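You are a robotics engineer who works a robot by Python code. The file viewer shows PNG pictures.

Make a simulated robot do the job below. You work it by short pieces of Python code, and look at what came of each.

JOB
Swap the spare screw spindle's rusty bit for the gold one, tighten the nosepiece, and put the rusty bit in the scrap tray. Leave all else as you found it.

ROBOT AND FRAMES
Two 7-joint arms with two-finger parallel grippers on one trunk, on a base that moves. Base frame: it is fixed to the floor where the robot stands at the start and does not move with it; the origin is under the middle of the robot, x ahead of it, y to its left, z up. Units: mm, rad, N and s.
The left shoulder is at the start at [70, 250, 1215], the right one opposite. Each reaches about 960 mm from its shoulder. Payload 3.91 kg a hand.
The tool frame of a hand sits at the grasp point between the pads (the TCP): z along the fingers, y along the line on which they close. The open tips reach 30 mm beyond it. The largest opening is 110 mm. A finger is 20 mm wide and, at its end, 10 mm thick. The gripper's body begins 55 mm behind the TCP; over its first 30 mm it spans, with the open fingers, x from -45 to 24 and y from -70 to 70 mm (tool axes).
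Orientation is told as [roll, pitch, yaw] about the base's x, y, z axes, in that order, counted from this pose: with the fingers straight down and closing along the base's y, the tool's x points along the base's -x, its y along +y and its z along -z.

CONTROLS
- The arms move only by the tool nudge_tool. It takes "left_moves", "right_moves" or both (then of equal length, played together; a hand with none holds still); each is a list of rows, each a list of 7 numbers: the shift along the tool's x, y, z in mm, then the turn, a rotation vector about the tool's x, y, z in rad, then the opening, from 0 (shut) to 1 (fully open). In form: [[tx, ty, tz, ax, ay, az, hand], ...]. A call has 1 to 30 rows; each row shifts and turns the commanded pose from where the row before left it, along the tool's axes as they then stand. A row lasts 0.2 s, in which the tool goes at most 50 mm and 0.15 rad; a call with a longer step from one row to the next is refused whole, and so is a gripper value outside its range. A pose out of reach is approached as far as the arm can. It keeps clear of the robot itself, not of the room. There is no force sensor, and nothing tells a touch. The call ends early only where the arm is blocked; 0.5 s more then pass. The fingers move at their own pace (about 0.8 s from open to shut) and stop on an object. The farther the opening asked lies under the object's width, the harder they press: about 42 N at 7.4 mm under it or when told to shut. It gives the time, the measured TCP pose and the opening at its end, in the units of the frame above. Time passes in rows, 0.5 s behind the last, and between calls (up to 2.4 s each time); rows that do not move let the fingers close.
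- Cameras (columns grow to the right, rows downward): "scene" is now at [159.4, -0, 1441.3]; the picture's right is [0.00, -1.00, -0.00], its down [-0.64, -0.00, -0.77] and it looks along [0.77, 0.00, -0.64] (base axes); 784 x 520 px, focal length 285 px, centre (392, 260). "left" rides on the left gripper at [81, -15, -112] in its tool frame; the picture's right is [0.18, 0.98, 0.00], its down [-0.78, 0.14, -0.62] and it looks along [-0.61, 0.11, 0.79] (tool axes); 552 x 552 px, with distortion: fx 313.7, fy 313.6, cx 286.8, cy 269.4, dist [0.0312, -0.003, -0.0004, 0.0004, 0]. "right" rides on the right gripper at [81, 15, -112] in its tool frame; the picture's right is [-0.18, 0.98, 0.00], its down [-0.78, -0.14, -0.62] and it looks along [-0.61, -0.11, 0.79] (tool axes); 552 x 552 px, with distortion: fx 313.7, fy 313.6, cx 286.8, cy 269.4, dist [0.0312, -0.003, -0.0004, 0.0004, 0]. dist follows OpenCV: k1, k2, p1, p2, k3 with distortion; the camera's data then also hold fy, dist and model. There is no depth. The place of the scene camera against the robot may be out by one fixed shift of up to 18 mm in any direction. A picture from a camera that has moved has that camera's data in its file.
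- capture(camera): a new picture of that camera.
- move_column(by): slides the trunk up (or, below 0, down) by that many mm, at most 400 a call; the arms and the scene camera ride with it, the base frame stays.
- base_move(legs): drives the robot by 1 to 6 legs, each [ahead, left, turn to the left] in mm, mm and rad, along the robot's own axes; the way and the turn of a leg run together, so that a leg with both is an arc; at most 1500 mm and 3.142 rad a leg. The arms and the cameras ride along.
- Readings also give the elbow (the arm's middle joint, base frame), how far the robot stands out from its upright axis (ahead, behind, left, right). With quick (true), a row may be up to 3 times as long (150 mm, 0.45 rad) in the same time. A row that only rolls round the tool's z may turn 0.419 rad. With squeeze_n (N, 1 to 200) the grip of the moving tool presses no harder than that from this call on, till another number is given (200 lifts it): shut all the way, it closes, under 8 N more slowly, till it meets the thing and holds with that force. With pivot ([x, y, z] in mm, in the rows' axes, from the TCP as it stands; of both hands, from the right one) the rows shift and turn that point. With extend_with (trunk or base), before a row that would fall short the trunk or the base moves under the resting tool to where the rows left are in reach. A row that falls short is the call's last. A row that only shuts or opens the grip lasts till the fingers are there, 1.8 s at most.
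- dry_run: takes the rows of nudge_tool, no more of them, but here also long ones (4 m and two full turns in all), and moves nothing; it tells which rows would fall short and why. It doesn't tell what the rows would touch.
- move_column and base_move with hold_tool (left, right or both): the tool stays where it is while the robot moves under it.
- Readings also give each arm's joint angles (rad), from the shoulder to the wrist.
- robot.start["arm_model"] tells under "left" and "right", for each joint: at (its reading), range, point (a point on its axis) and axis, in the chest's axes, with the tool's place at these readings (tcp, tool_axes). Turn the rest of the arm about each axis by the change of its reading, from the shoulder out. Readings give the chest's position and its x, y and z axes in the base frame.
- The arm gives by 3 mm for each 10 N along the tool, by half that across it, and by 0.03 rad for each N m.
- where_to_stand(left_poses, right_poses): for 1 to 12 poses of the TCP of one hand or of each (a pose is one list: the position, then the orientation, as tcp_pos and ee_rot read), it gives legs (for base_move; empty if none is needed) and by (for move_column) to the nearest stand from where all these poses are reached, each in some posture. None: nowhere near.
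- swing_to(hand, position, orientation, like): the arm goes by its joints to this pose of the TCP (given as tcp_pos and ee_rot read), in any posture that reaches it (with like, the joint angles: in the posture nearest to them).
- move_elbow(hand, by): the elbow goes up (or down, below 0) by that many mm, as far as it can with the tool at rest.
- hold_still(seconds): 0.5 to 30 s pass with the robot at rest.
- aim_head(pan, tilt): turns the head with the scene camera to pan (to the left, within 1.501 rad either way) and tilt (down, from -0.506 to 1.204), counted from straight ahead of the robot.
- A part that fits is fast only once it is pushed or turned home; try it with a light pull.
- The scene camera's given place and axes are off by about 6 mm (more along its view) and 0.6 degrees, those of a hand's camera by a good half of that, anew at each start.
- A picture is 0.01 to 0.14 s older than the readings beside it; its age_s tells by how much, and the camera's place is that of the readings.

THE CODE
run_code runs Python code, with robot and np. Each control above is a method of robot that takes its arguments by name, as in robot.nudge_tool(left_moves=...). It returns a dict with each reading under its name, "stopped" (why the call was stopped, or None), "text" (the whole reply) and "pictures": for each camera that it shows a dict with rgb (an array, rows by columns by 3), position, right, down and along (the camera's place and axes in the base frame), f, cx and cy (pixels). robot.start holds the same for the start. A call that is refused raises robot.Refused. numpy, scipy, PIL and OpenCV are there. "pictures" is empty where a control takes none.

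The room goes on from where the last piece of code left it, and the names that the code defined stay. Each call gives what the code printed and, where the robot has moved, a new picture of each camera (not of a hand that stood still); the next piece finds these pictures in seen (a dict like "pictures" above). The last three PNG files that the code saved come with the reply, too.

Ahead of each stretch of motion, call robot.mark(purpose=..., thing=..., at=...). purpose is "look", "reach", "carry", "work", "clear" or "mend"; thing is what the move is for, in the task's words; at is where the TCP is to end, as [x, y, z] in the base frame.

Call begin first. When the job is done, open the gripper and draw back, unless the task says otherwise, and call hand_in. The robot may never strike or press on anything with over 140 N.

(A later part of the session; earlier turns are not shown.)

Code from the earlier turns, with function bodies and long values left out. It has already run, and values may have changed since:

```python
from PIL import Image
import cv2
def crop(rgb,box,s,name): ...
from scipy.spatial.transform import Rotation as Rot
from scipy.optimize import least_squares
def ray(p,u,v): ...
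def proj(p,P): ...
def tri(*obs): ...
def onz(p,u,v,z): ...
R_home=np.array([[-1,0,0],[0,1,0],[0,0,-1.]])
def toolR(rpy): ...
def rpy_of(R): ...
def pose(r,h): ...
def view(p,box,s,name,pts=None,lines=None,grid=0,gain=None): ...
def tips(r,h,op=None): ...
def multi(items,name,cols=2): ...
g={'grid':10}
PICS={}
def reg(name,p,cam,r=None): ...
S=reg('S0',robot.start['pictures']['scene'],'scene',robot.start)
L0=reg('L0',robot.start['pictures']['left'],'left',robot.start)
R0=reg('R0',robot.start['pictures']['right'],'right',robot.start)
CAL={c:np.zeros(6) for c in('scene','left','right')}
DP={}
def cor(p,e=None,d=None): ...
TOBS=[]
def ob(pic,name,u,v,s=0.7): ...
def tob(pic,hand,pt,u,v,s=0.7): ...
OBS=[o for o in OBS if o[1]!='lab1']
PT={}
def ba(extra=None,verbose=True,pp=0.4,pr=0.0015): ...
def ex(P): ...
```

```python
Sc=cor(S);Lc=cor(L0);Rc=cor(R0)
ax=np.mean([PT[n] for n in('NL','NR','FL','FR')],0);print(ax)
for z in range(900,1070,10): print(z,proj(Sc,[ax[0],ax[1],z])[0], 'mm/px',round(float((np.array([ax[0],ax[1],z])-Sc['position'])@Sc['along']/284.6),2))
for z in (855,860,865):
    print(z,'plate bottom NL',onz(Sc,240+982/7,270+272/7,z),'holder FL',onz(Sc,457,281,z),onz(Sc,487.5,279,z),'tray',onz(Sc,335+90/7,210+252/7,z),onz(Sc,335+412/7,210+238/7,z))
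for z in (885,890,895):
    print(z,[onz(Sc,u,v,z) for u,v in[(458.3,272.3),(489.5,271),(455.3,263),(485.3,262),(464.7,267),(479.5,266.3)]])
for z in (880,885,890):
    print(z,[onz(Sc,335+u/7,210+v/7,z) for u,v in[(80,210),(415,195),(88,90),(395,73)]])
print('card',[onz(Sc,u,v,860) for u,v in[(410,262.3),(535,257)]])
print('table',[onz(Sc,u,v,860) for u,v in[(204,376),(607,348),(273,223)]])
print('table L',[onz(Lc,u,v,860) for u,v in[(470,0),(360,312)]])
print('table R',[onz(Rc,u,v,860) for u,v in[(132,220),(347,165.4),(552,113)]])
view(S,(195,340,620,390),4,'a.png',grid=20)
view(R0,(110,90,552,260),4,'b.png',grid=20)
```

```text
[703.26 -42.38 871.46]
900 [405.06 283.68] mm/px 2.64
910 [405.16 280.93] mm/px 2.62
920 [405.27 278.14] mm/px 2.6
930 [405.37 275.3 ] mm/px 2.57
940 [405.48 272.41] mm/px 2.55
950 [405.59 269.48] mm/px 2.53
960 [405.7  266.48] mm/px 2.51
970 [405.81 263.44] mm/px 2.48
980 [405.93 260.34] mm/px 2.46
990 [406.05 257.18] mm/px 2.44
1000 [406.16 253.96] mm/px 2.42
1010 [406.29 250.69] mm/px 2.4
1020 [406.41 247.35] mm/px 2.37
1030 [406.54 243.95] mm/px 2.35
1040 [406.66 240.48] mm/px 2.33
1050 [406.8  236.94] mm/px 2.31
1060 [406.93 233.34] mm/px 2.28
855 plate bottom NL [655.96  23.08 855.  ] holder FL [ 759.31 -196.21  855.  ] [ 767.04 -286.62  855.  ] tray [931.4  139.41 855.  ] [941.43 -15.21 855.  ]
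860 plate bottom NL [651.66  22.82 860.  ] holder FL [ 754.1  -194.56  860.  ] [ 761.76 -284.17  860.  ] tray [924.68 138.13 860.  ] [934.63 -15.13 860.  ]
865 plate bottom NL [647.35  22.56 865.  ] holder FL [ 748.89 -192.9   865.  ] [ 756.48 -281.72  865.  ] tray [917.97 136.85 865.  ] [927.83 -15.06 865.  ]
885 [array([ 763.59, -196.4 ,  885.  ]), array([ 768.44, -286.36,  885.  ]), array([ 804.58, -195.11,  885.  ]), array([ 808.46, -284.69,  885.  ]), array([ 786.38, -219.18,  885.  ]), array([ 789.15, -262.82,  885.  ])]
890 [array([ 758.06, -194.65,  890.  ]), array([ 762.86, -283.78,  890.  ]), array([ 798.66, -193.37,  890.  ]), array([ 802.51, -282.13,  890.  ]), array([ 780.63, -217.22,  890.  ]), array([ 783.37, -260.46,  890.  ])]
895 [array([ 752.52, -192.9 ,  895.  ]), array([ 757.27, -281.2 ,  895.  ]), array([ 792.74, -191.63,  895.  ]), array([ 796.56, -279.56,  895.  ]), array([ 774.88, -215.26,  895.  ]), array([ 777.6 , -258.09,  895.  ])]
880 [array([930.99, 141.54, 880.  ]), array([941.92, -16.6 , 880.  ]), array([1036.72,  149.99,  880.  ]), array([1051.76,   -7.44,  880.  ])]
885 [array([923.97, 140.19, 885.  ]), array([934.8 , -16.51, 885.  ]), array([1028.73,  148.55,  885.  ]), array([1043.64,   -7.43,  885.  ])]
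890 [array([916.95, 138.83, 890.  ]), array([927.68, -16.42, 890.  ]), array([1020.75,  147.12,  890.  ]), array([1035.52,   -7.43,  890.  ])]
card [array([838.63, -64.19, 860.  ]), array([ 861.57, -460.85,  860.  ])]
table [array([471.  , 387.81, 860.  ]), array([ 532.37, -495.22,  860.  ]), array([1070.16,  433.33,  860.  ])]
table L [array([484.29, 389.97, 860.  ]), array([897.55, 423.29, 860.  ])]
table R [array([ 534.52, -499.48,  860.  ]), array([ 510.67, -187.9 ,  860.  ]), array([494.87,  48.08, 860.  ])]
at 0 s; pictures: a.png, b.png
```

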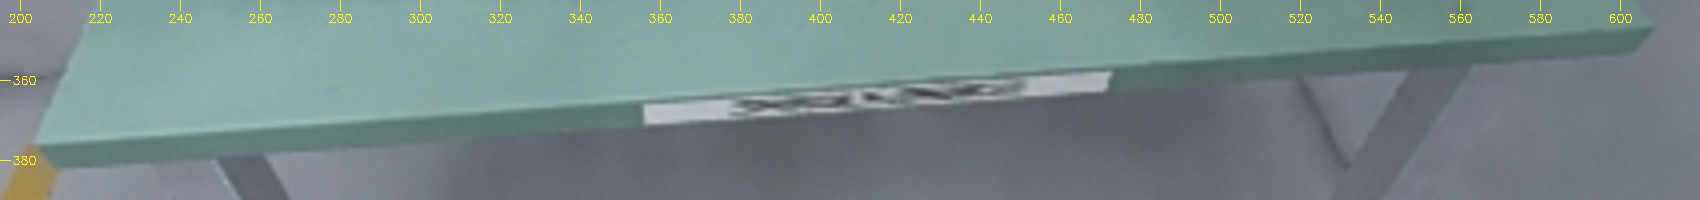

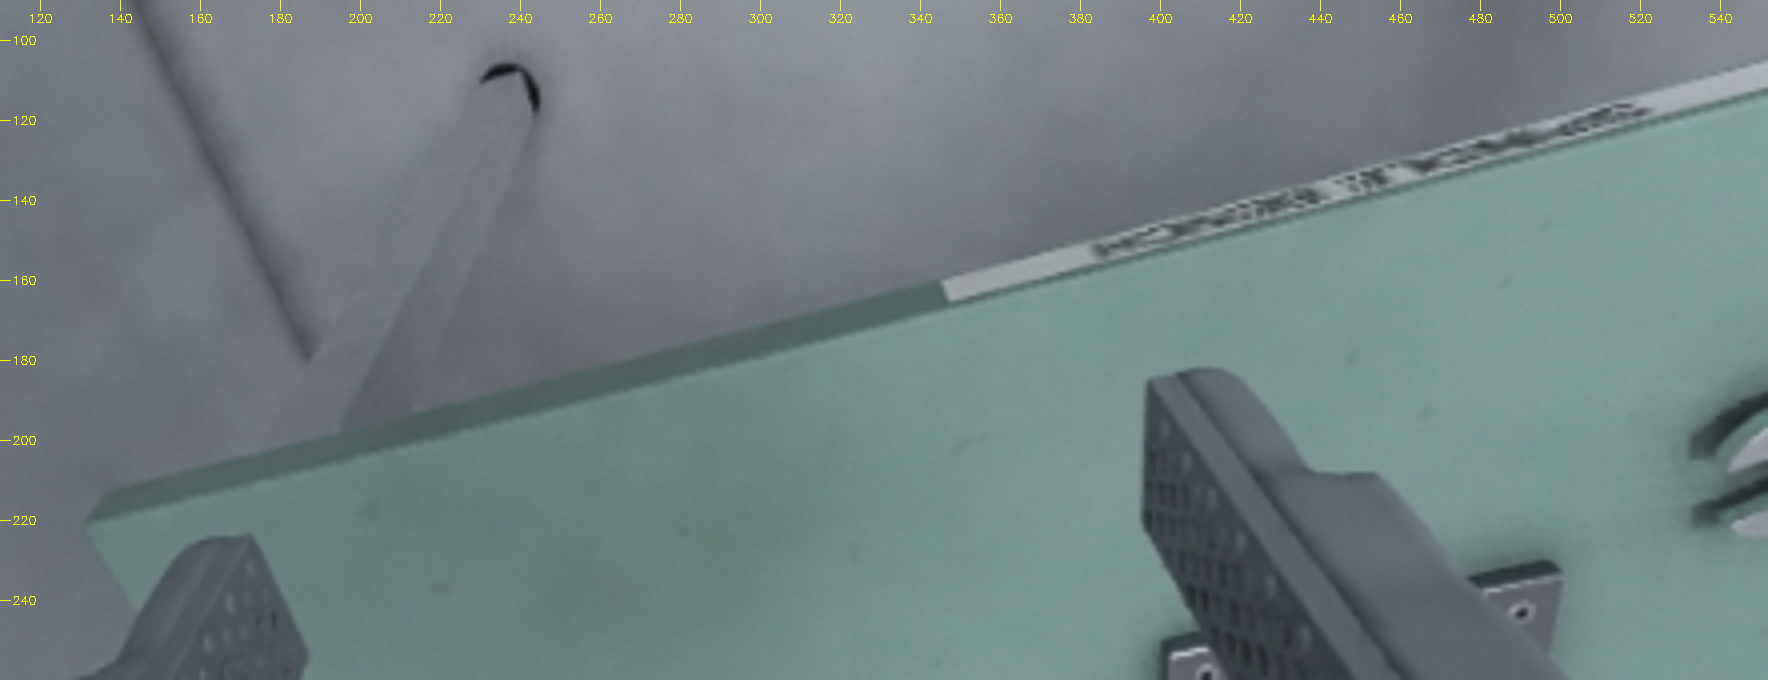

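```python
lp=[[604,200,895,0,0,-1.5],[703,100,985,0,0,-1.57],[600,50,985,0,0,-0.7],[703,-42,1010,0,0,0],[703,-42,1080,0,0,0],[965,66,925,0,-0.5,0],[781,-217,930,0,0,-0.6],[781,-217,1060,0,0,-0.6]]
rp=[[703,-42,1005,0,0,0],[703,-42,1100,0,0,0],[703,-42,1005,0,0,2.5],[703,-42,1005,0,0,-2.5]]
r=robot.where_to_stand(left_poses=lp,right_poses=rp);print(r['text'])
lp[5]=[965,66,925,0,0,0]
r=robot.where_to_stand(left_poses=lp,right_poses=rp);print(r['text'])
AM=robot.start['arm_model']
def fk(h,q):
    m=AM[h];T=np.eye(4);pts=[]
    for i in range(7):
        p=np.array(m['point'][i]);a=np.array(m['axis'][i]);a=a/np.linalg.norm(a)
        pts.append(T[:3,:3]@p+T[:3,3])
        Rr=Rot.from_rotvec(a*(q[i]-m['at'][i])).as_matrix();Ti=np.eye(4);Ti[:3,:3]=Rr;Ti[:3,3]=p-Rr@p;T=T@Ti
    return T[:3,:3]@np.array(m['tcp'])+T[:3,3],T[:3,:3]@np.array(m['tool_axes']).T,np.array(pts)
for h in('left','right'):
    t,R,p=fk(h,AM[h]['at']);print(np.linalg.norm(p[3]-p[1]),np.linalg.norm(p[5]-p[3]),np.linalg.norm(t-p[5]))
print([onz(Sc,u,v,z) for u,v,z in[(401.3,160,1120),(401.3,160,1140),(541,156,1120),(541,156,1140)]])
# wrench outline from the left picture
for n,(u,v) in dict(tipN=(445,183),inN=(540,170),thr1=(580,213),thr2=(580,266),tipF=(494,283),h1=(800,190),h2=(800,290),h3=(1200,253),h4=(1200,341),ring=(1389,325)).items():
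    print(n,onz(Lc,u/4,40+v/4,879.5))
```

```text
legs: [[225.0, -150.0, 0.0]]
by: 0.0
legs: [[225.0, 0.0, 0.0], [0.0, 0.0, -0.262]]
by: 0.0
400.4809858158062 370.563098540586 190.00378943589521
400.55327985175705 370.5527492813945 190.003815751158
[array([ 998.29,  -37.3 , 1120.  ]), array([ 943.86,  -35.3 , 1140.  ]), array([1026.41, -461.23, 1120.  ]), array([ 970.14, -431.59, 1140.  ])]
tipN [611.31  58.37 879.5 ]
inN [603.75  82.23 879.5 ]
thr1 [611.64  91.11 879.5 ]
thr2 [624.28  89.84 879.5 ]
tipF [632.81  67.14 879.5 ]
h1 [595.75 146.67 879.5 ]
h2 [619.18 146.79 879.5 ]
h3 [591.05 250.41 879.5 ]
h4 [612.02 254.84 879.5 ]
ring [599.01 304.72 879.5 ]
at 0 s; pictures: scene
```

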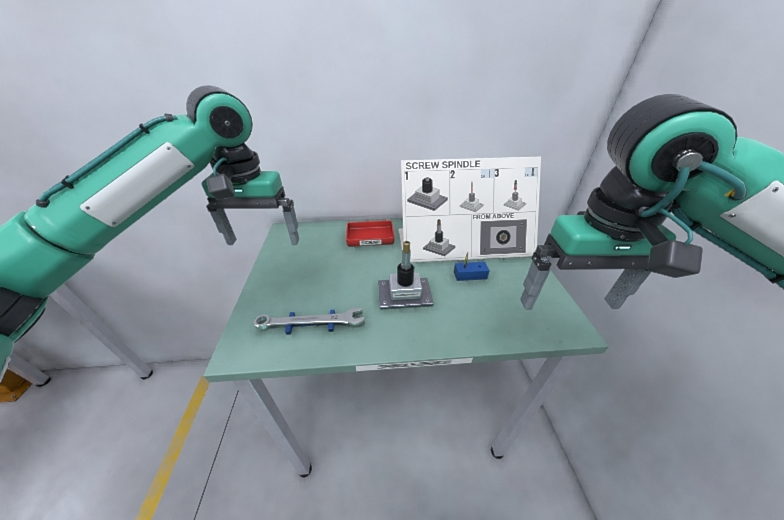

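```python
print('wall',onz(Sc,543,405,0),onz(Sc,597,518,0),'legs',onz(Sc,305,471,0),onz(Sc,497,454,0))
def ik(h,t,R,chest,q0=None,n=12):
    m=AM[h];rg=np.array(m['range']);best=None;rs=np.random.RandomState(0)
    mid=rg.mean(1);half=(rg[:,1]-rg[:,0])/2
    for k in range(n):
        s0=np.clip(np.array(m['at'] if q0 is None else q0)+(rs.randn(7)*0.4 if k else 0),rg[:,0]+.01,rg[:,1]-.01)
        def f(q):
            tt,RR,_=fk(h,q)
            return np.concatenate([(tt+chest-t),300*Rot.from_matrix(RR@R.T).as_rotvec(),1.0*((q-mid)/half)**5])
        s=least_squares(f,s0,bounds=(rg[:,0],rg[:,1]))
        if best is None or s.cost<best.cost: best=s
    return best.x,np.linalg.norm(best.fun[:6]),fk(h,best.x)[2][3]+chest
for st in [(200,0,0),(200,-60,0)]:
    ch=np.array([4.7,-1.1,1214.4])+st;print(st)
    for h,pp in(('left',lp+[[965,66,925,0,-0.5,0]]),('right',rp[:2])):
        for p in pp:
            q,e,el=ik(h,np.array(p[:3]),toolR(p[3:]),ch,n=1);print(h,p,q,round(e,1),el.round())
```

```text
wall [ 778.65 -740.32    0.  ] [ 367.02 -772.3     0.  ] legs [519.01 356.54   0.  ] [ 575.18 -457.49    0.  ]
(200, 0, 0)
left [604, 200, 895, 0, 0, -1.5] [ 1.33  0.92 -1.73  2.27  1.24 -1.41 -0.11] 0.0 [ 521.  555. 1152.]
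left [703, 100, 985, 0, 0, -1.57] [ 1.65  0.59 -1.77  1.97  1.57 -1.4  -0.19] 0.0 [ 613.  454. 1238.]
left [600, 50, 985, 0, 0, -0.7] [ 1.67  0.47 -1.79  2.2   1.54 -1.37  1.02] 0.0 [ 635.  412. 1248.]
left [703, -42, 1010, 0, 0, 0] [ 1.71  0.23 -1.77  1.76  1.68 -1.38  1.51] 0.0 [ 661.  320. 1267.]
left [703, -42, 1080, 0, 0, 0] [ 1.86  0.23 -1.76  1.75  1.83 -1.41  1.47] 0.0 [ 648.  320. 1325.]
left [965, 66, 925, 0, 0, 0] [ 1.46  0.12 -1.65  0.79  1.56 -1.42  0.67] 0.0 [ 667.  279. 1169.]
left [781, -217, 930, 0, 0, -0.6] [ 1.42 -0.26 -1.64  0.98  1.47 -1.47  0.65] 0.0 [ 647.  126. 1160.]
left [781, -217, 1060, 0, 0, -0.6] [ 1.7  -0.25 -1.67  1.01  1.74 -1.53  0.66] 0.0 [ 649.  129. 1262.]
left [965, 66, 925, 0, -0.5, 0] [ 1.32  0.32 -1.49  1.27  0.92 -1.23  1.04] 0.0 [ 645.  356. 1121.]
right [703, -42, 1005, 0, 0, 0] [ 1.71  0.43 -1.79  1.9  -1.5   1.38 -1.69] 0.0 [ 638. -400. 1264.]
right [703, -42, 1100, 0, 0, 0] [ 1.93  0.43 -1.8   1.88 -1.27  1.41 -1.75] 0.0 [ 619. -399. 1344.]
(200, -60, 0)
left [604, 200, 895, 0, 0, -1.5] [ 1.28  1.09 -1.66  2.28  1.24 -1.4  -0.28] 0.0 [ 463.  535. 1155.]
left [703, 100, 985, 0, 0, -1.57] [ 1.64  0.74 -1.77  2.02  1.55 -1.41 -0.29] 0.0 [ 578.  444. 1233.]
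left [600, 50, 985, 0, 0, -0.7] [ 1.66  0.65 -1.79  2.28  1.52 -1.4   0.93] 0.0 [ 600.  415. 1240.]
left [703, -42, 1010, 0, 0, 0] [ 1.71  0.38 -1.78  1.87  1.66 -1.39  1.47] 0.0 [ 646.  318. 1266.]
left [703, -42, 1080, 0, 0, 0] [ 1.87  0.38 -1.77  1.86  1.82 -1.41  1.43] 0.0 [ 633.  318. 1324.]
left [965, 66, 925, 0, 0, 0] [ 1.46  0.25 -1.66  0.89  1.57 -1.42  0.64] 0.0 [ 660.  269. 1172.]
left [781, -217, 930, 0, 0, -0.6] [ 1.47 -0.1  -1.69  1.19  1.52 -1.43  0.7 ] 0.0 [ 664.  131. 1173.]
left [781, -217, 1060, 0, 0, -0.6] [ 1.74 -0.09 -1.71  1.22  1.78 -1.48  0.69] 0.0 [ 661.  132. 1279.]
left [965, 66, 925, 0, -0.5, 0] [ 1.3   0.44 -1.46  1.34  0.93 -1.21  0.98] 0.0 [ 628.  342. 1119.]
right [703, -42, 1005, 0, 0, 0] [ 1.71  0.28 -1.78  1.8  -1.47  1.37 -1.64] 0.0 [ 656. -403. 1267.]
right [703, -42, 1100, 0, 0, 0] [ 1.93  0.28 -1.79  1.78 -1.25  1.4  -1.7 ] 0.0 [ 637. -402. 1348.]
at 0 s; pictures: none, as the robot has not moved
```

```python
robot.mark(purpose='reach',thing='wrench',at=[604,200,895])
r=robot.base_move(legs=[[215,-25,0]]);print(r['text'])
LAST=r
def snap(cam,name):
    r=robot.capture(camera=cam);return reg(name,r['pictures'][cam],cam,r if 'left_tcp_pos' in r else LAST)
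c=robot.capture(camera='scene');print(c.keys());print(c['text'])
```

```text
time_s: 2.3
left_tcp_pos: [823.5, 217.8, 1136.0]
left_ee_rot: [0.0, 0.005, 0.007]
left_opening: 110.0
left_joint angles: [1.405, 0.696, -1.03, 1.677, 1.48, -2.012, 0.927]
left_elbow: [599.0, 472.3, 1172.9]
right_tcp_pos: [653.5, -274.9, 1153.4]
right_ee_rot: [-0.001, 0.004, 0.009]
right_opening: 110.0
right_joint angles: [1.396, 0.956, -0.949, 2.217, -1.354, 2.011, -1.866]
right_elbow: [534.1, -590.8, 1183.8]
trunk travel left (down, up): [-650.0, 290.0]
robot x, y, heading: [214.8, -26.0, 0.004]
stands out: [665.0, 290.0, 579.0, 648.0]
chest position: [223.6, -25.0, 1214.9]
chest axes: [[1.0, 0.0079, -0.0046], [-0.0079, 1.0, 0.0003], [0.0046, -0.0003, 1.0]]
head pan, tilt: [0.003, 0.686]
dict_keys(['stopped', 'text', 'taken', 'pictures'])
taken
at 2 s; pictures: scene, right, left
```

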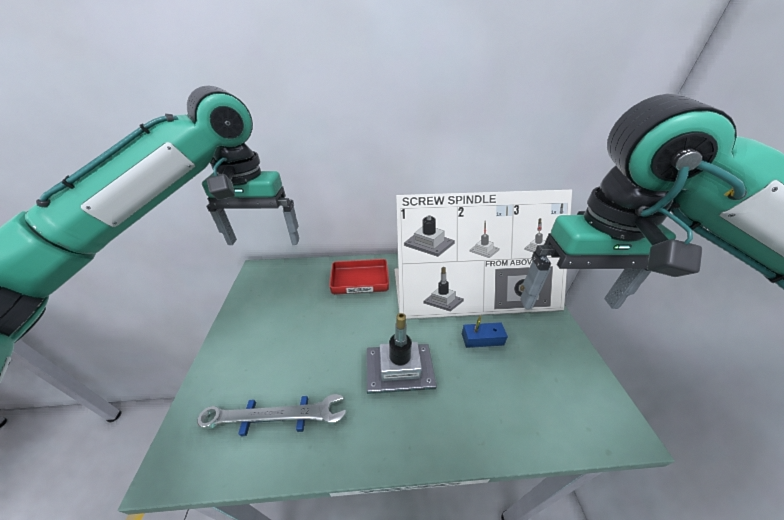

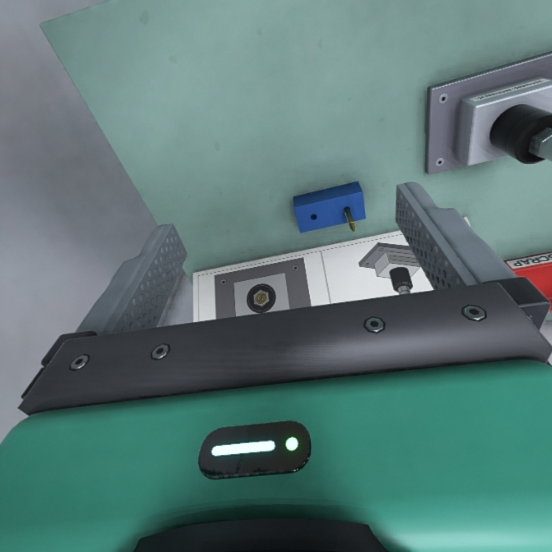

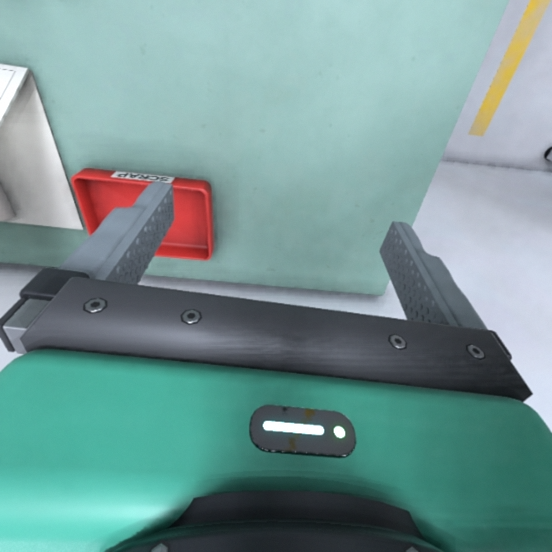

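```python
S1=reg('S1',seen['scene'],'scene',LAST);L1=reg('L1',seen['left'],'left',LAST);R1=reg('R1',seen['right'],'right',LAST)
view(S1,(355,305,450,400),12,'a.png',grid=10)
view(R1,(420,60,552,180),9,'b.png',grid=10)
multi([(R1,(285,172,375,242),8,g),(S1,(455,308,515,353),12,g),(R1,(225,268,295,328),10,g),(S1,(400,205,520,290),6,g)],'c.png')
```

```text
at 2 s; pictures: a.png, b.png, c.png
```

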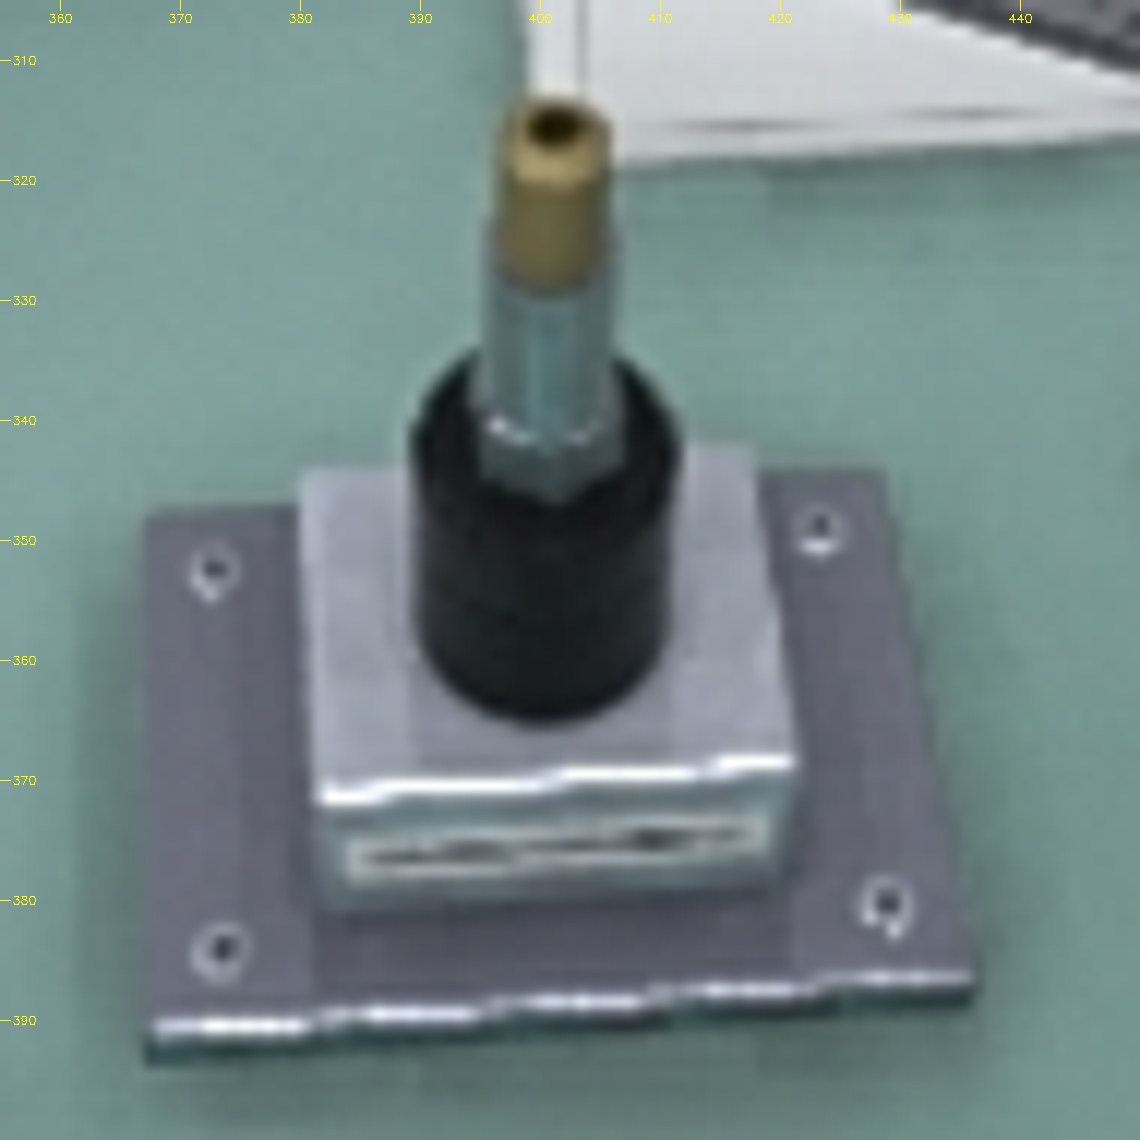

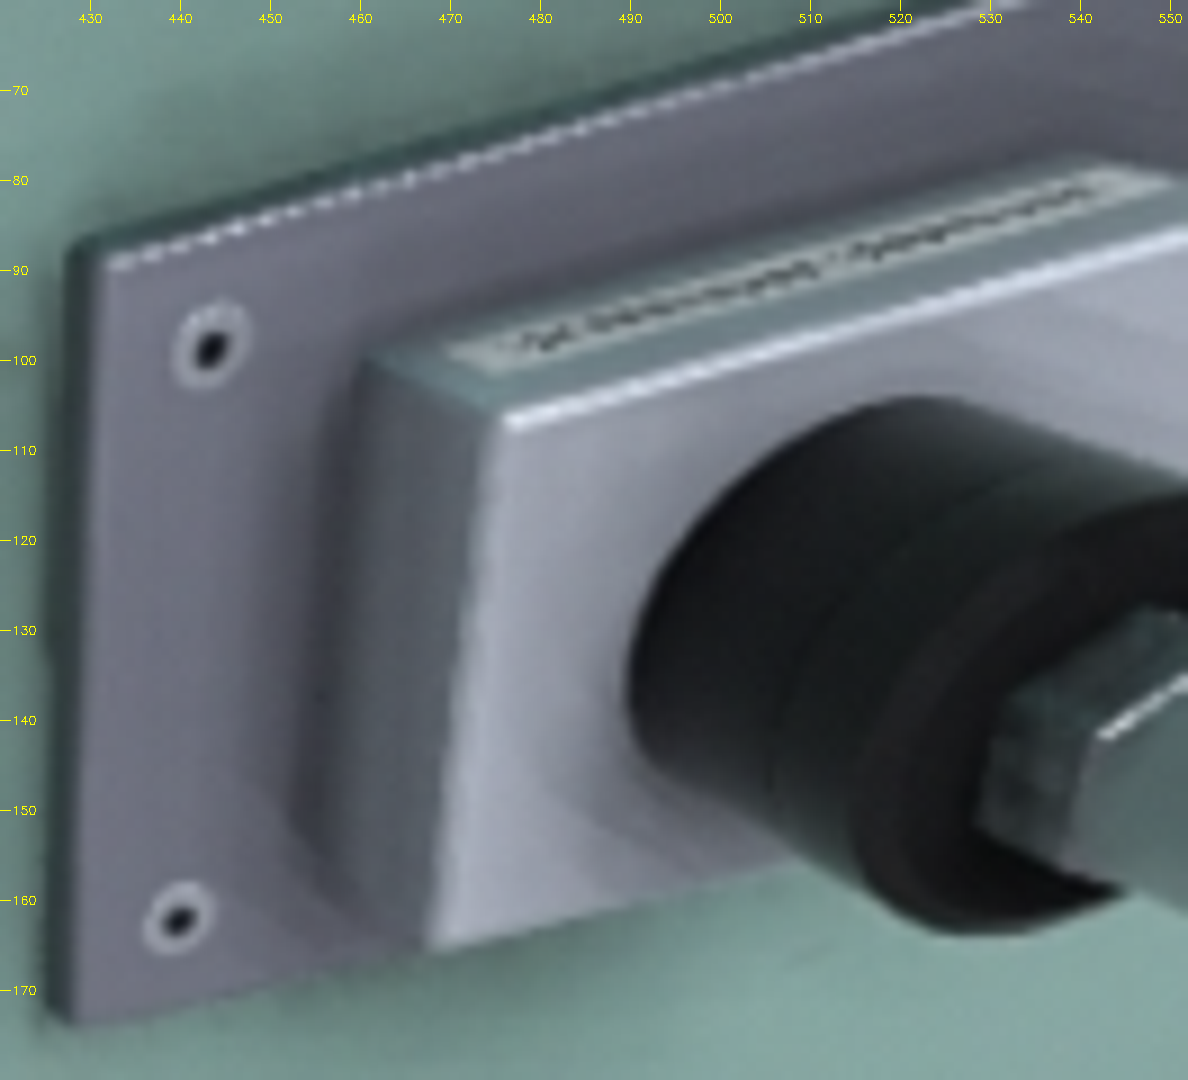

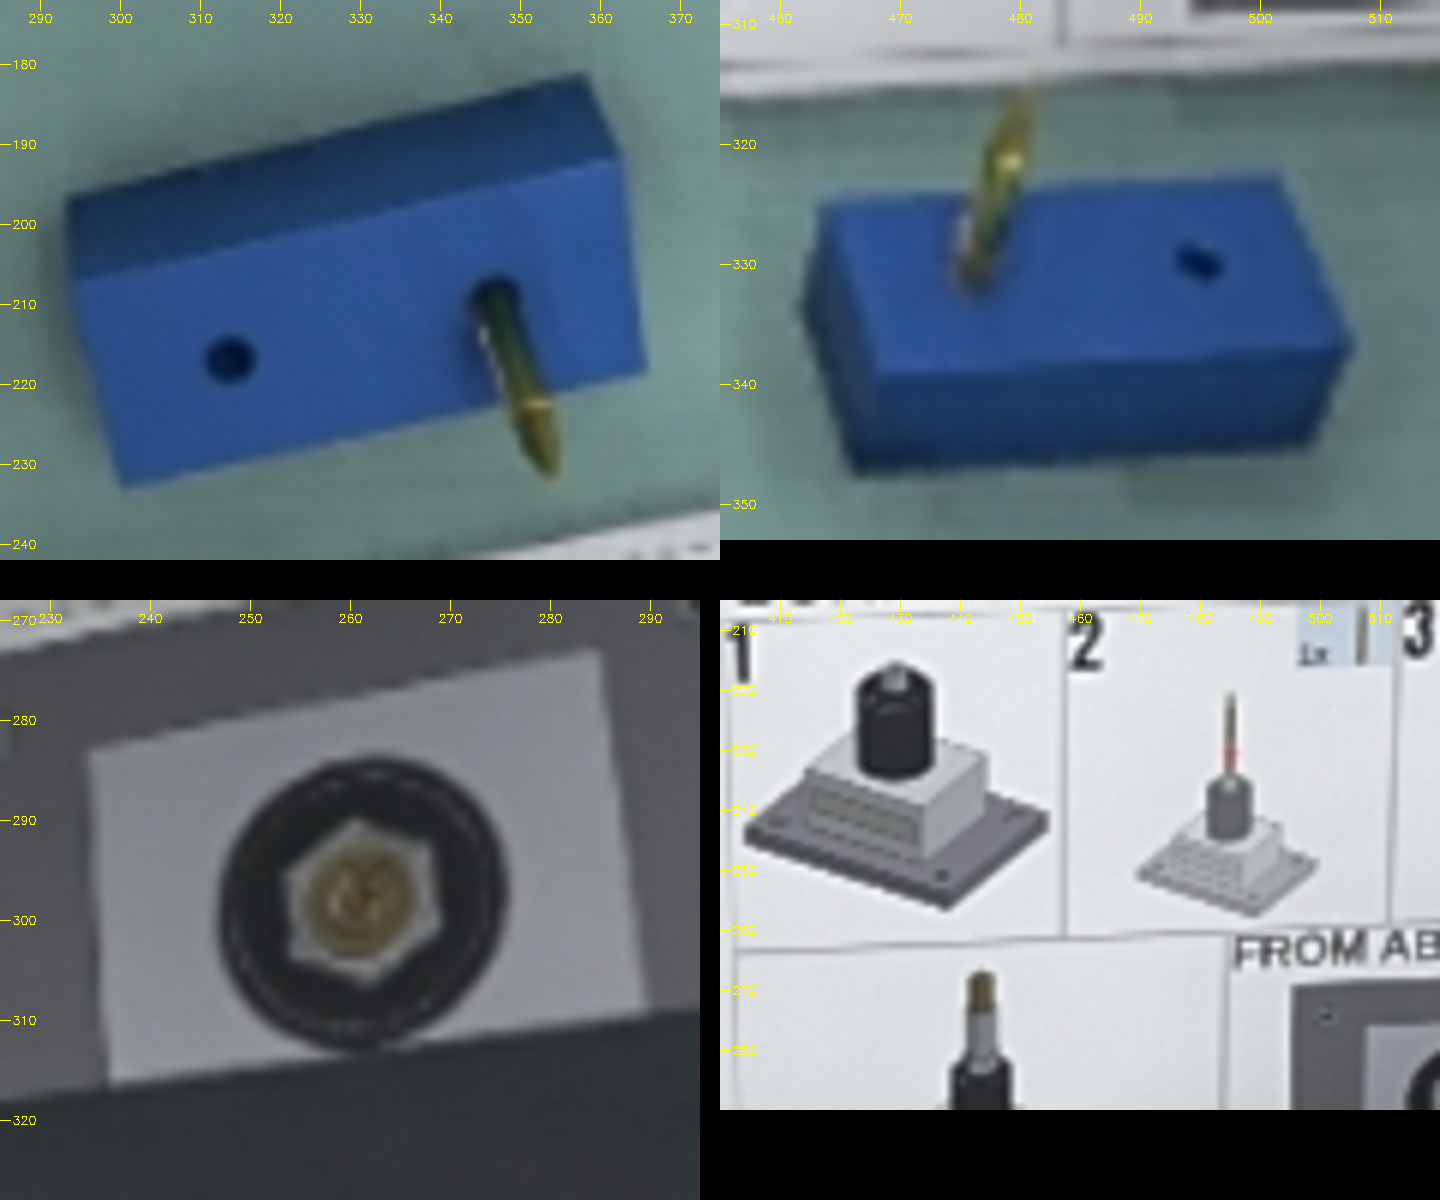

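```python
view(S1,(190,385,355,442),9,'a.png',grid=10)
multi([(S1,(322,252,397,302),10,g),(L1,(62,160,222,268),5,g)],'b.png')
```

```text
at 2 s; pictures: a.png, b.png
```

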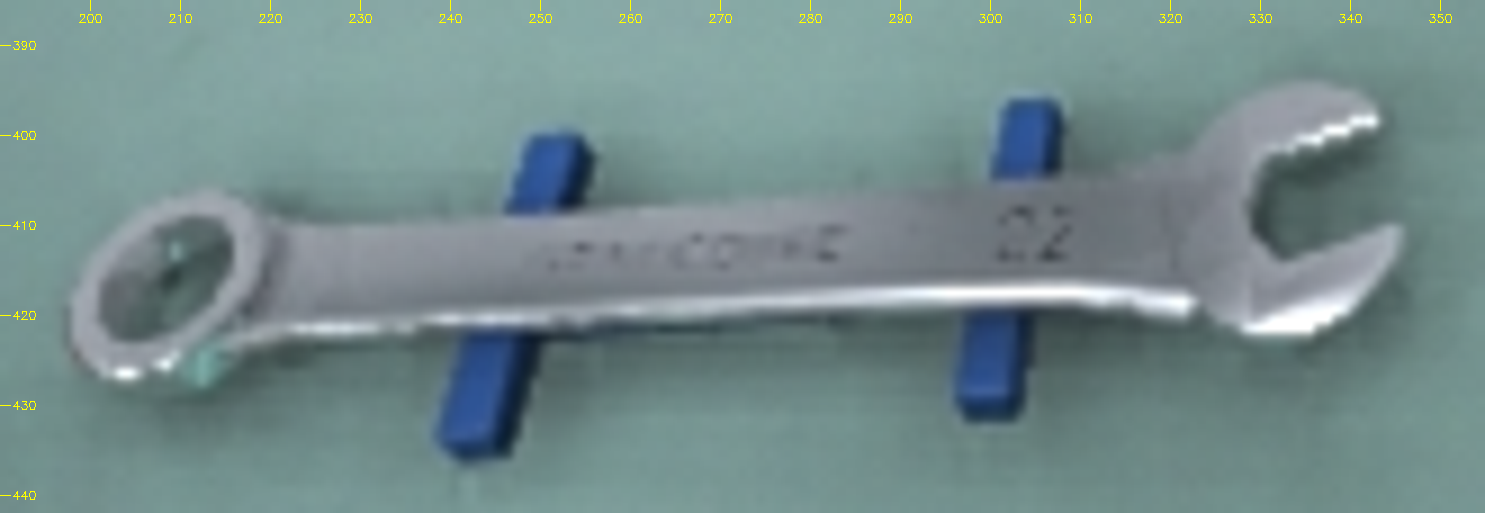

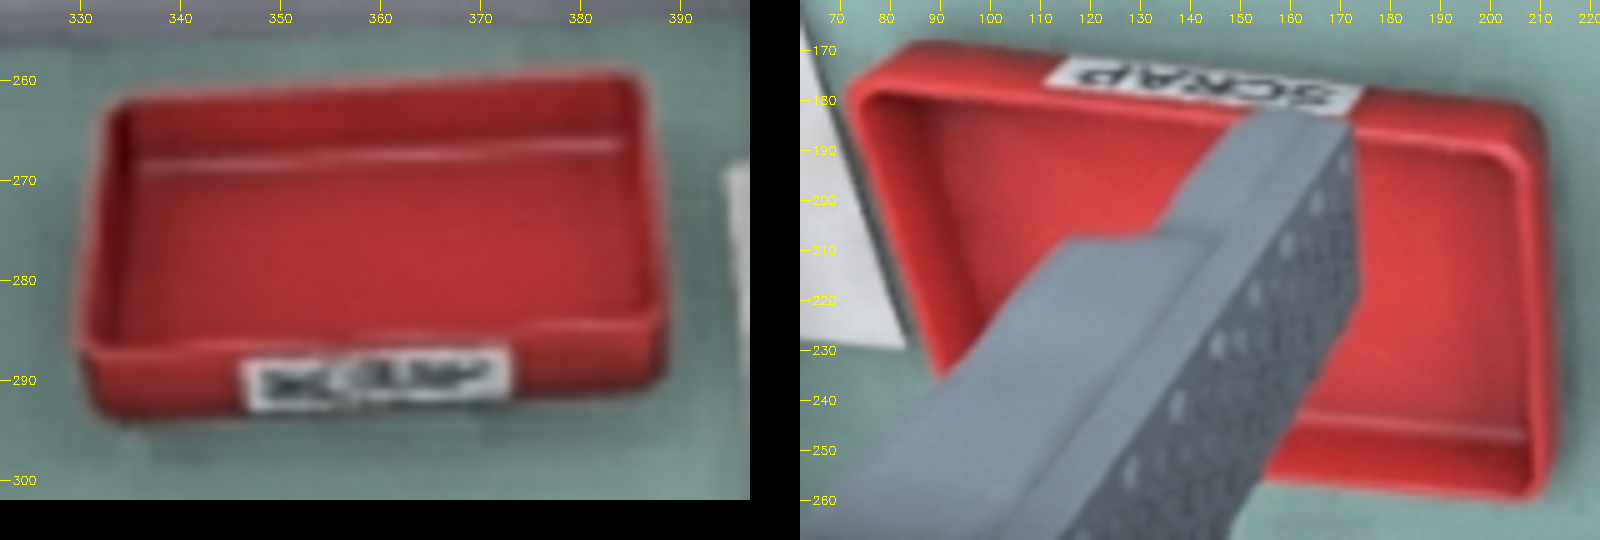

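```python
for a in [('S1','NL',373.5,384.0,.5),('S1','NR',428.8,380.2,.5),('S1','FL',372.8,352.3,.5),('S1','FR',423.2,348.8,.5),('R1','NR',443.5,98.6,.4),('R1','FR',439.9,162.2,.4),
 ('S1','top',401.1,315.3,.5),('S0','top',406.6,242.2,.8),
 ('S1','hNL',468,339.0),('S1','hNR',508,336.6),('S1','hFL',463.2,325),('S1','hFR',501.7,322.3),('S1','hole2',495,329.8),('S1','hNLb',466,347.8),('S1','hNRb',504.3,345.6),('S1','gtip',480.3,315.3,1),('S1','gbase',476,331,1),
 ('R1','hNL',362.8,191.5),('R1','hNR',293.8,207.2),('R1','hFL',366,218.5),('R1','hFR',300.2,233.2),('R1','hole2',313.8,217),('R1','hNLb',358,181),('R1','hNRb',293.2,196.8),('R1','gtip',354,231.8,1),('R1','gbase',346.8,209.5,1),
 ('S0','hNL',458.3,272.3),('S0','hNR',489.5,271),('S0','hFL',455.3,263),('S0','hFR',485.3,262),('S0','hole2',479.5,266.3),('S0','hNLb',457,281),('S0','hNRb',487.5,279),('S0','gtip',467.7,251.8,1),
 ('S1','scR',373.3,291.8),('L1','scR',116,171),('S1','scL',346.8,293.3),('L1','scL',174.6,177.5),('S1','trFL',332.8,262.3,1.5),('L1','trFL',210,259.5,1.5),('S1','trNL',330,287,1.5),('L1','trNL',208,190,1.5),('S1','trNR',388.5,283.8,1.5),('L1','trNR',72,178,1.5),
 ('S1','22',305,411.2,1),('S1','ring',208.5,415.7,1.2),('S1','jn',345.8,410,1),('S1','jf',343,398.7,1),('S1','brn',300,429.3,1.2),('S1','brf',304.8,396.3,1.2),('S1','bln',242.3,433.3,1.2),('S1','blf',251.8,400,1.2),
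 ('S1','tNR',673.5,463.3,1.5),('R1','tNR',39.5,21,1.5)]: ob(*a)
def ex(P):
    z=[P[n][2] for n in('NL','NR','FL','FR')];z2=[P[n][2] for n in('brn','brf','bln','blf')];z3=[P[n][2] for n in('hNL','hNR','hFL','hFR','hole2','gbase')];z4=[P[n][2] for n in('hNLb','hNRb','tNR')]
    c=np.mean([P[n] for n in('NL','NR','FL','FR')],0)
    return [(a-np.mean(z))/0.2 for a in z]+[(a-np.mean(z2))/0.5 for a in z2]+[(a-np.mean(z3))/0.2 for a in z3]+[(a-np.mean(z4))/1 for a in z4]+list((P['top']-c)[:2]/0.3)
ba(ex)
```

```text
cost 22.7 n 126 fg [-0.28  0.55 -0.04]
scene [ 5.55  8.42 12.16] [-0.87  6.08  6.52]
left [0.59 1.67 0.39] [ 1.83  0.63 -0.45]
right [0.84 0.34 1.61] [-3.13  0.09  5.37]
22 [608.39 132.46 880.59]
FL [734.84  15.59 871.72]
FR [743.05 -96.05 871.72]
NL [663.14  10.4  871.71]
NR [ 671.11 -101.33  871.72]
blf [632.73 242.71 870.05]
bln [573.86 237.85 870.05]
brf [639.74 143.18 870.03]
brn [581.21 138.57 870.01]
gbase [ 775.65 -216.03  892.96]
gtip [ 776.36 -215.79  947.63]
hFL [ 793.42 -191.57  892.96]
hFR [ 800.22 -281.28  892.96]
hNL [ 754.38 -194.52  892.96]
hNLb [ 754.23 -194.92  859.62]
hNR [ 760.2  -283.47  892.96]
hNRb [ 760.93 -283.99  859.65]
hole2 [ 778.98 -259.71  892.97]
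jf [632.61  66.31 878.  ]
jn [610.78  58.18 878.99]
lab2 [ 514.94 -186.59  848.89]
ring [597.83 303.32 884.81]
scL [918.11  95.06 867.69]
scR [924.6   24.4  865.87]
tNR [ 534.33 -500.23  859.45]
top [ 703.04  -42.84 1036.13]
trFL [1019.42  146.72  891.17]
trNL [917.21 139.57 889.03]
trNR [933.51 -16.9  887.12]
[('S0', 'tNR', [1.1, -0.8])]
at 2 s; pictures: none, as the robot has not moved
```

```python
AX=np.array([703.04,-42.84])
def circ(c,z,r,n=48): a=np.linspace(0,2*np.pi,n+1);return np.stack([c[0]+r*np.cos(a),c[1]+r*np.sin(a),np.full(n+1,z)],1)
def hexl(c,z0,z1,ang,af=22):
    a=ang+np.arange(7)*np.pi/3;r=af/2/np.cos(np.pi/6)
    b=np.stack([c[0]+r*np.cos(a),c[1]+r*np.sin(a),np.full(7,z0)],1);t=b+[0,0,z1-z0]
    return [b,t]+[np.array([b[i],t[i]]) for i in range(6)]
def nose(c=None,ang=0.072,dz=0):
    c=AX if c is None else c
    return hexl(c,960+dz,972+dz,ang)+[circ(c,1010+dz,10),circ(c,1033+dz,8),circ(c,1036+dz,4)]
ml=nose()+[circ(AX,957,21),circ(AX,905,21)]
multi([(cor(R1),(485,95,552,172),12,dict(lines=ml,gain=0.6)),(cor(S1),(380,308,420,370),16,dict(lines=ml,gain=0.6))],'a.png')
def rect(p,z,x0,x1,y0,y1,res,name=None,gain=None):
    # view from above: up = +x, left = +y
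    xs=np.arange(x1,x0,-res);ys=np.arange(y1,y0,-res);X,Y=np.meshgrid(xs,ys,indexing='ij')
    uv=proj(p,np.stack([X.ravel(),Y.ravel(),np.full(X.size,z)],1)).astype(np.float32)-0.5
    im=cv2.remap(p['rgb'],uv[:,0].reshape(X.shape),uv[:,1].reshape(X.shape),cv2.INTER_CUBIC)
    if gain: im=(255*(im/255.)**gain).astype(np.uint8)
    st=10 if res<0.5 else 20
    for x in range(int(np.ceil(x0/st))*st,int(x1),st):
        i=int(round((x1-x)/res));cv2.line(im,(0,i),(8,i),(255,255,0));cv2.putText(im,str(x),(10,i+4),0,0.35,(255,255,0))
    for y in range(int(np.ceil(y0/st))*st,int(y1),st):
        j=int(round((y1-y)/res));cv2.line(im,(j,0),(j,8),(255,255,0));cv2.putText(im,str(y),(j-10,20),0,0.35,(255,255,0))
    if name: Image.fromarray(im).save(name)
    return im
Image.fromarray(np.vstack([rect(cor(L0),879.5,565,655,45,335,0.2),rect(cor(S1),879.5,565,655,45,335,0.2)])).save('b.png')
```

```text
at 2 s; pictures: a.png, b.png
```

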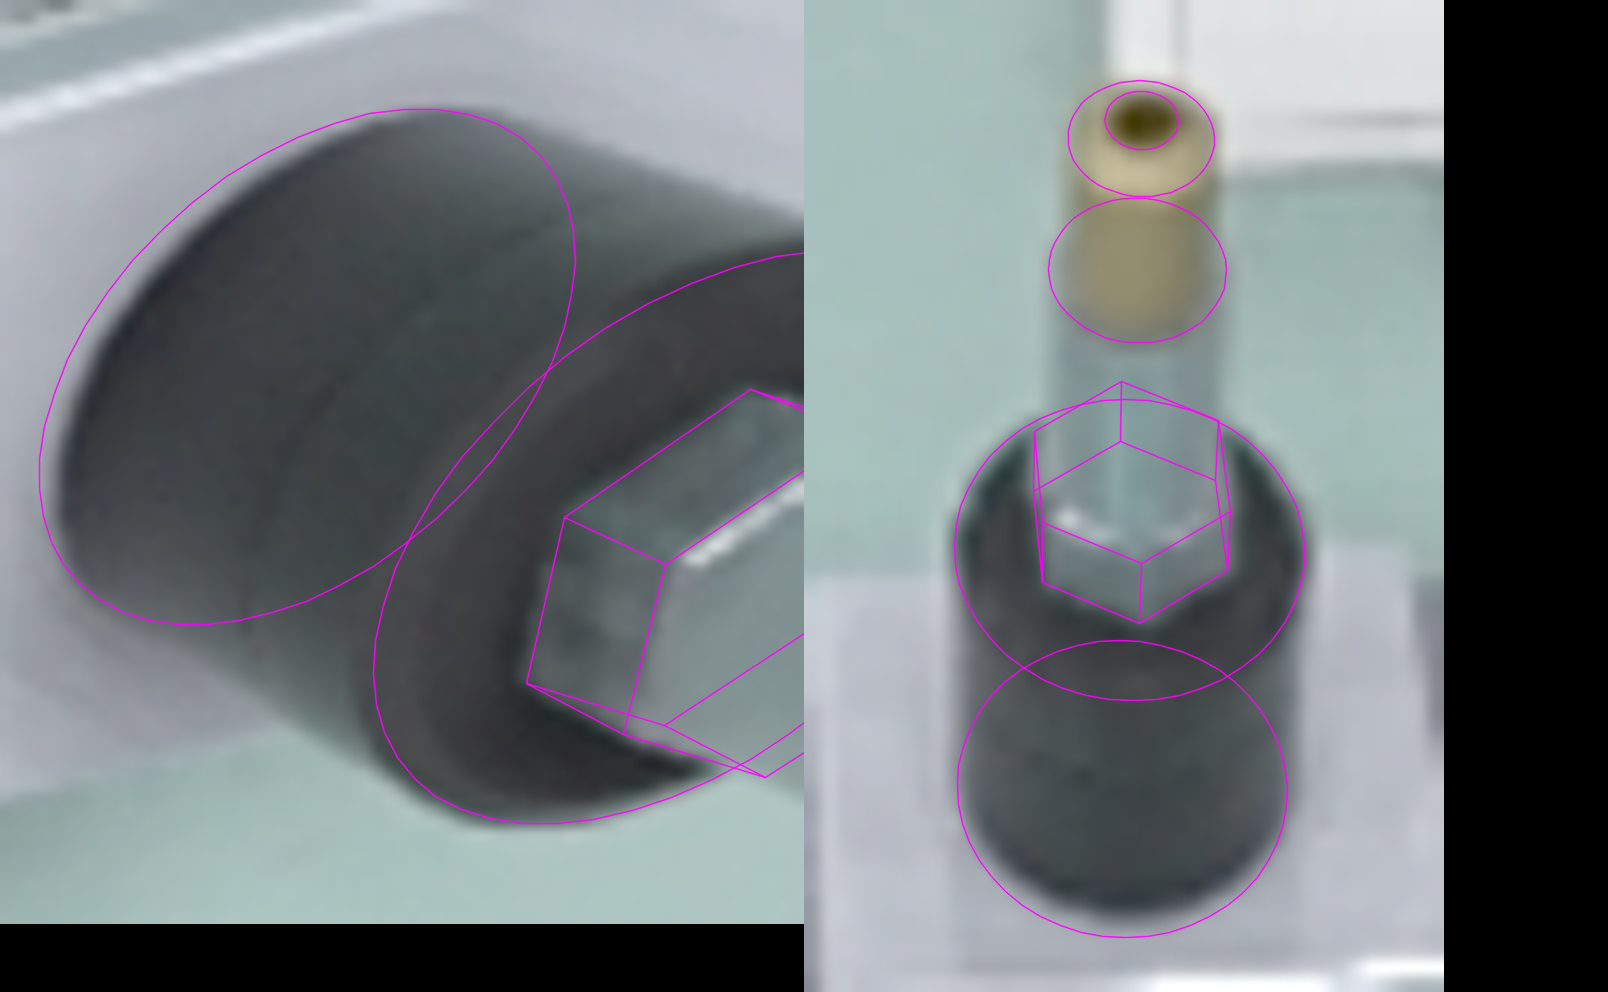

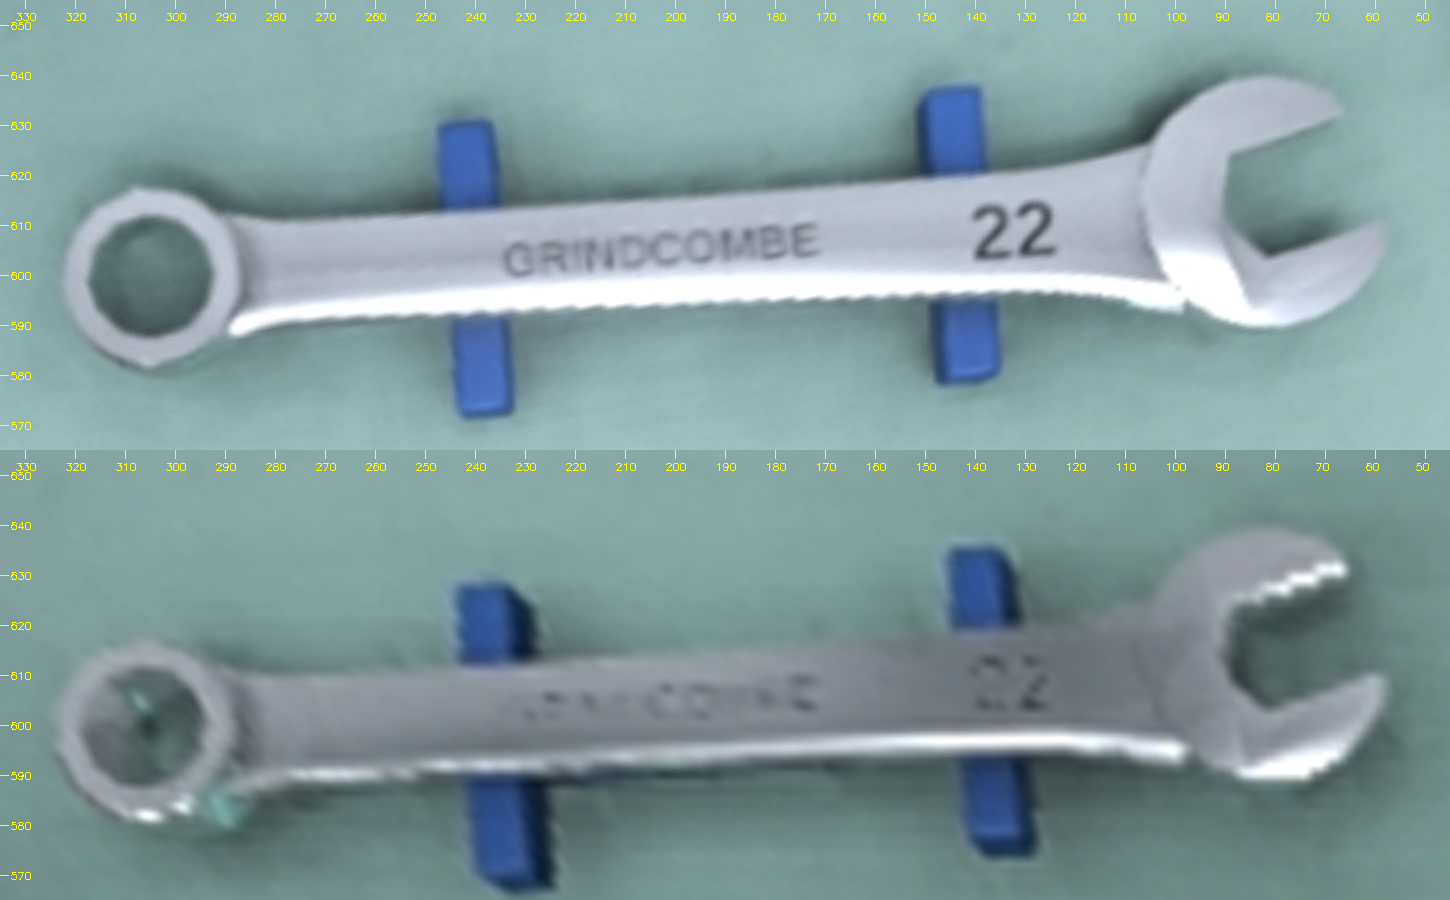

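```python
from scipy.spatial.transform import Slerp
CMD={h:list(pose(LAST,h))+[1.0] for h in('left','right')}
def Rz(a): return Rot.from_rotvec([0,0,a]).as_matrix()
def TR(yaw,tilt=0):  # tilt>0: fingers point away from the camera side
    return Rz(yaw)@Rot.from_rotvec([0,-tilt,0]).as_matrix()@R_home
def prof(n,ramp=2):
    w=np.ones(n)
    for i in range(min(ramp,n//2)): w[i]=w[n-1-i]=(i+1)/(ramp+1)
    return np.cumsum(w)/w.sum()
def seg(a,b,n,ramp=2,spin=None,via=None):
    # a,b=(pos,R,open); spin: total turn about base z to take; via: Bezier control points
    out=[];Rb=b[1] if spin is None else Rz(-spin)@b[1]
    rv=Rot.from_matrix(a[1].T@Rb).as_rotvec()
    cp=[np.array(a[0],float)]+[np.array(v,float) for v in(via or [])]+[np.array(b[0],float)]
    for s in prof(n,ramp):
        q=cp
        while len(q)>1: q=[(1-s)*u+s*v for u,v in zip(q[:-1],q[1:])]
        out.append((q[0],Rz((spin or 0)*s)@a[1]@Rot.from_rotvec(rv*s).as_matrix(),a[2]+(b[2]-a[2])*s))
    return out
def rows_of(h,path):
    t,R,o=CMD[h];rows=[]
    for t2,R2,o2 in path:
        rv=Rot.from_matrix(R.T@R2).as_rotvec();d=R.T@(np.array(t2)-t)
        rv[np.abs(rv)<1e-7]=0;d[np.abs(d)<1e-6]=0
        rows.append([float(x) for x in(*d,*rv,min(1,max(0,o2)))]);t,R=np.array(t2,float),R2
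    return rows
def rep(r,hs=('left','right')):
    for h in hs:
        t,R=pose(r,h);e=Rot.from_matrix(R@CMD[h][1].T).as_rotvec()
        print(h,'tcp',t,'rot',r[h+'_ee_rot'],'open',r[h+'_opening'],'| err',t-CMD[h][0],(e*1000).round(1),'q',r[h+'_joint angles'])
LOG=[]
def go(left=None,right=None,dry=False,quiet=False,**kw):
    global LAST
    a={}
    if left is not None and right is not None:
        n=max(len(left),len(right));left=left+[left[-1]]*(n-len(left));right=right+[right[-1]]*(n-len(right))
    if left is not None: a['left_moves']=rows_of('left',left)
    if right is not None: a['right_moves']=rows_of('right',right)
    if dry:
        for k,v in a.items(): v=np.array(v);print(k,len(v),'max step',np.linalg.norm(v[:,:3],axis=1).max().round(1),np.linalg.norm(v[:,3:6],axis=1).max().round(3))
        print(robot.dry_run(**a)['text']);return
    r=robot.nudge_tool(**a,**kw);LAST=r;LOG.append(r)
    if left is not None: CMD['left']=[np.array(left[-1][0],float),left[-1][1],left[-1][2]]
    if right is not None: CMD['right']=[np.array(right[-1][0],float),right[-1][1],right[-1][2]]
    if r['stopped']: print('STOPPED',r['stopped'],r['text'])
    if not quiet: print('t',r['time_s'],'chest',r['chest position']);rep(r,[h for h,p in(('left',left),('right',right)) if p is not None])
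    return r
WY=np.radians(-86.8)
pl=seg(CMD['left'],([604.5,210,1000],TR(WY),0.55),18,via=[[650,212,1100]])
pr=seg(CMD['right'],([690,-190,1120],TR(-2.25),1.0),18,spin=-2.25)
go(pl,pr,dry=True)
for n,h in(('L0','left'),('L1','left'),('R0','right'),('R1','right')):
    p=PICS[n];t,R=pose(p['r'],h);print(n,R.T@(p['position']-t),(R.T@p['along']*1000),(R.T@p['right']*1000))
```

```text
left_moves 18 max step 20.9 0.095
right_moves 18 max step 6.1 0.141
every row is in reach
L0 [  80.64  -13.73 -113.43] [-606.59  110.28  787.38] [177.72 984.08  -0.93]
L1 [  80.47  -14.54 -112.5 ] [-606.34  111.19  787.38] [179.72 983.68  -0.4 ]
R0 [  80.02   15.2  -111.43] [-607.15 -111.28  786.76] [-179.38  983.72    0.73]
R1 [  82.12   14.22 -111.49] [-606.28 -110.35  787.49] [-179.07  983.83   -0.  ]
at 2 s; pictures: scene
```

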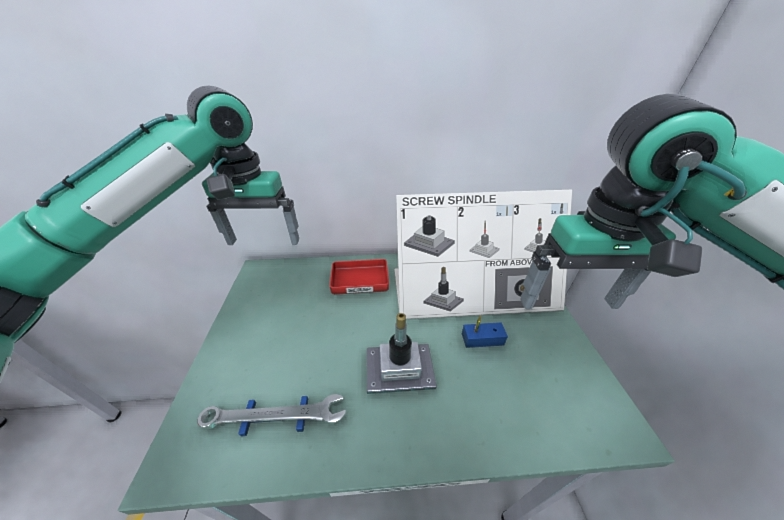

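```python
robot.mark(purpose='reach',thing='wrench',at=[604.5,210,897])
r=go(pl,pr)
```

```text
t 7.0 chest [221.7, -23.9, 1216.1]
left tcp [ 602.3  212.1 1002.6] rot [0.005, 0.0, -1.511] open 60.4 | err [-2.2  2.1  2.6] [ 0.3 -5.   3.9] q [1.353, 1.052, -1.403, 2.41, 1.473, -1.635, -0.171]
right tcp [ 687.2 -189.7 1119.8] rot [0.002, -0.002, -2.255] open 110.0 | err [-2.8  0.3 -0.2] [-2.8 -0.3 -5. ] q [1.691, 0.796, -1.429, 2.121, -1.382, 1.719, 0.464]
at 7 s; pictures: scene, right, left
```

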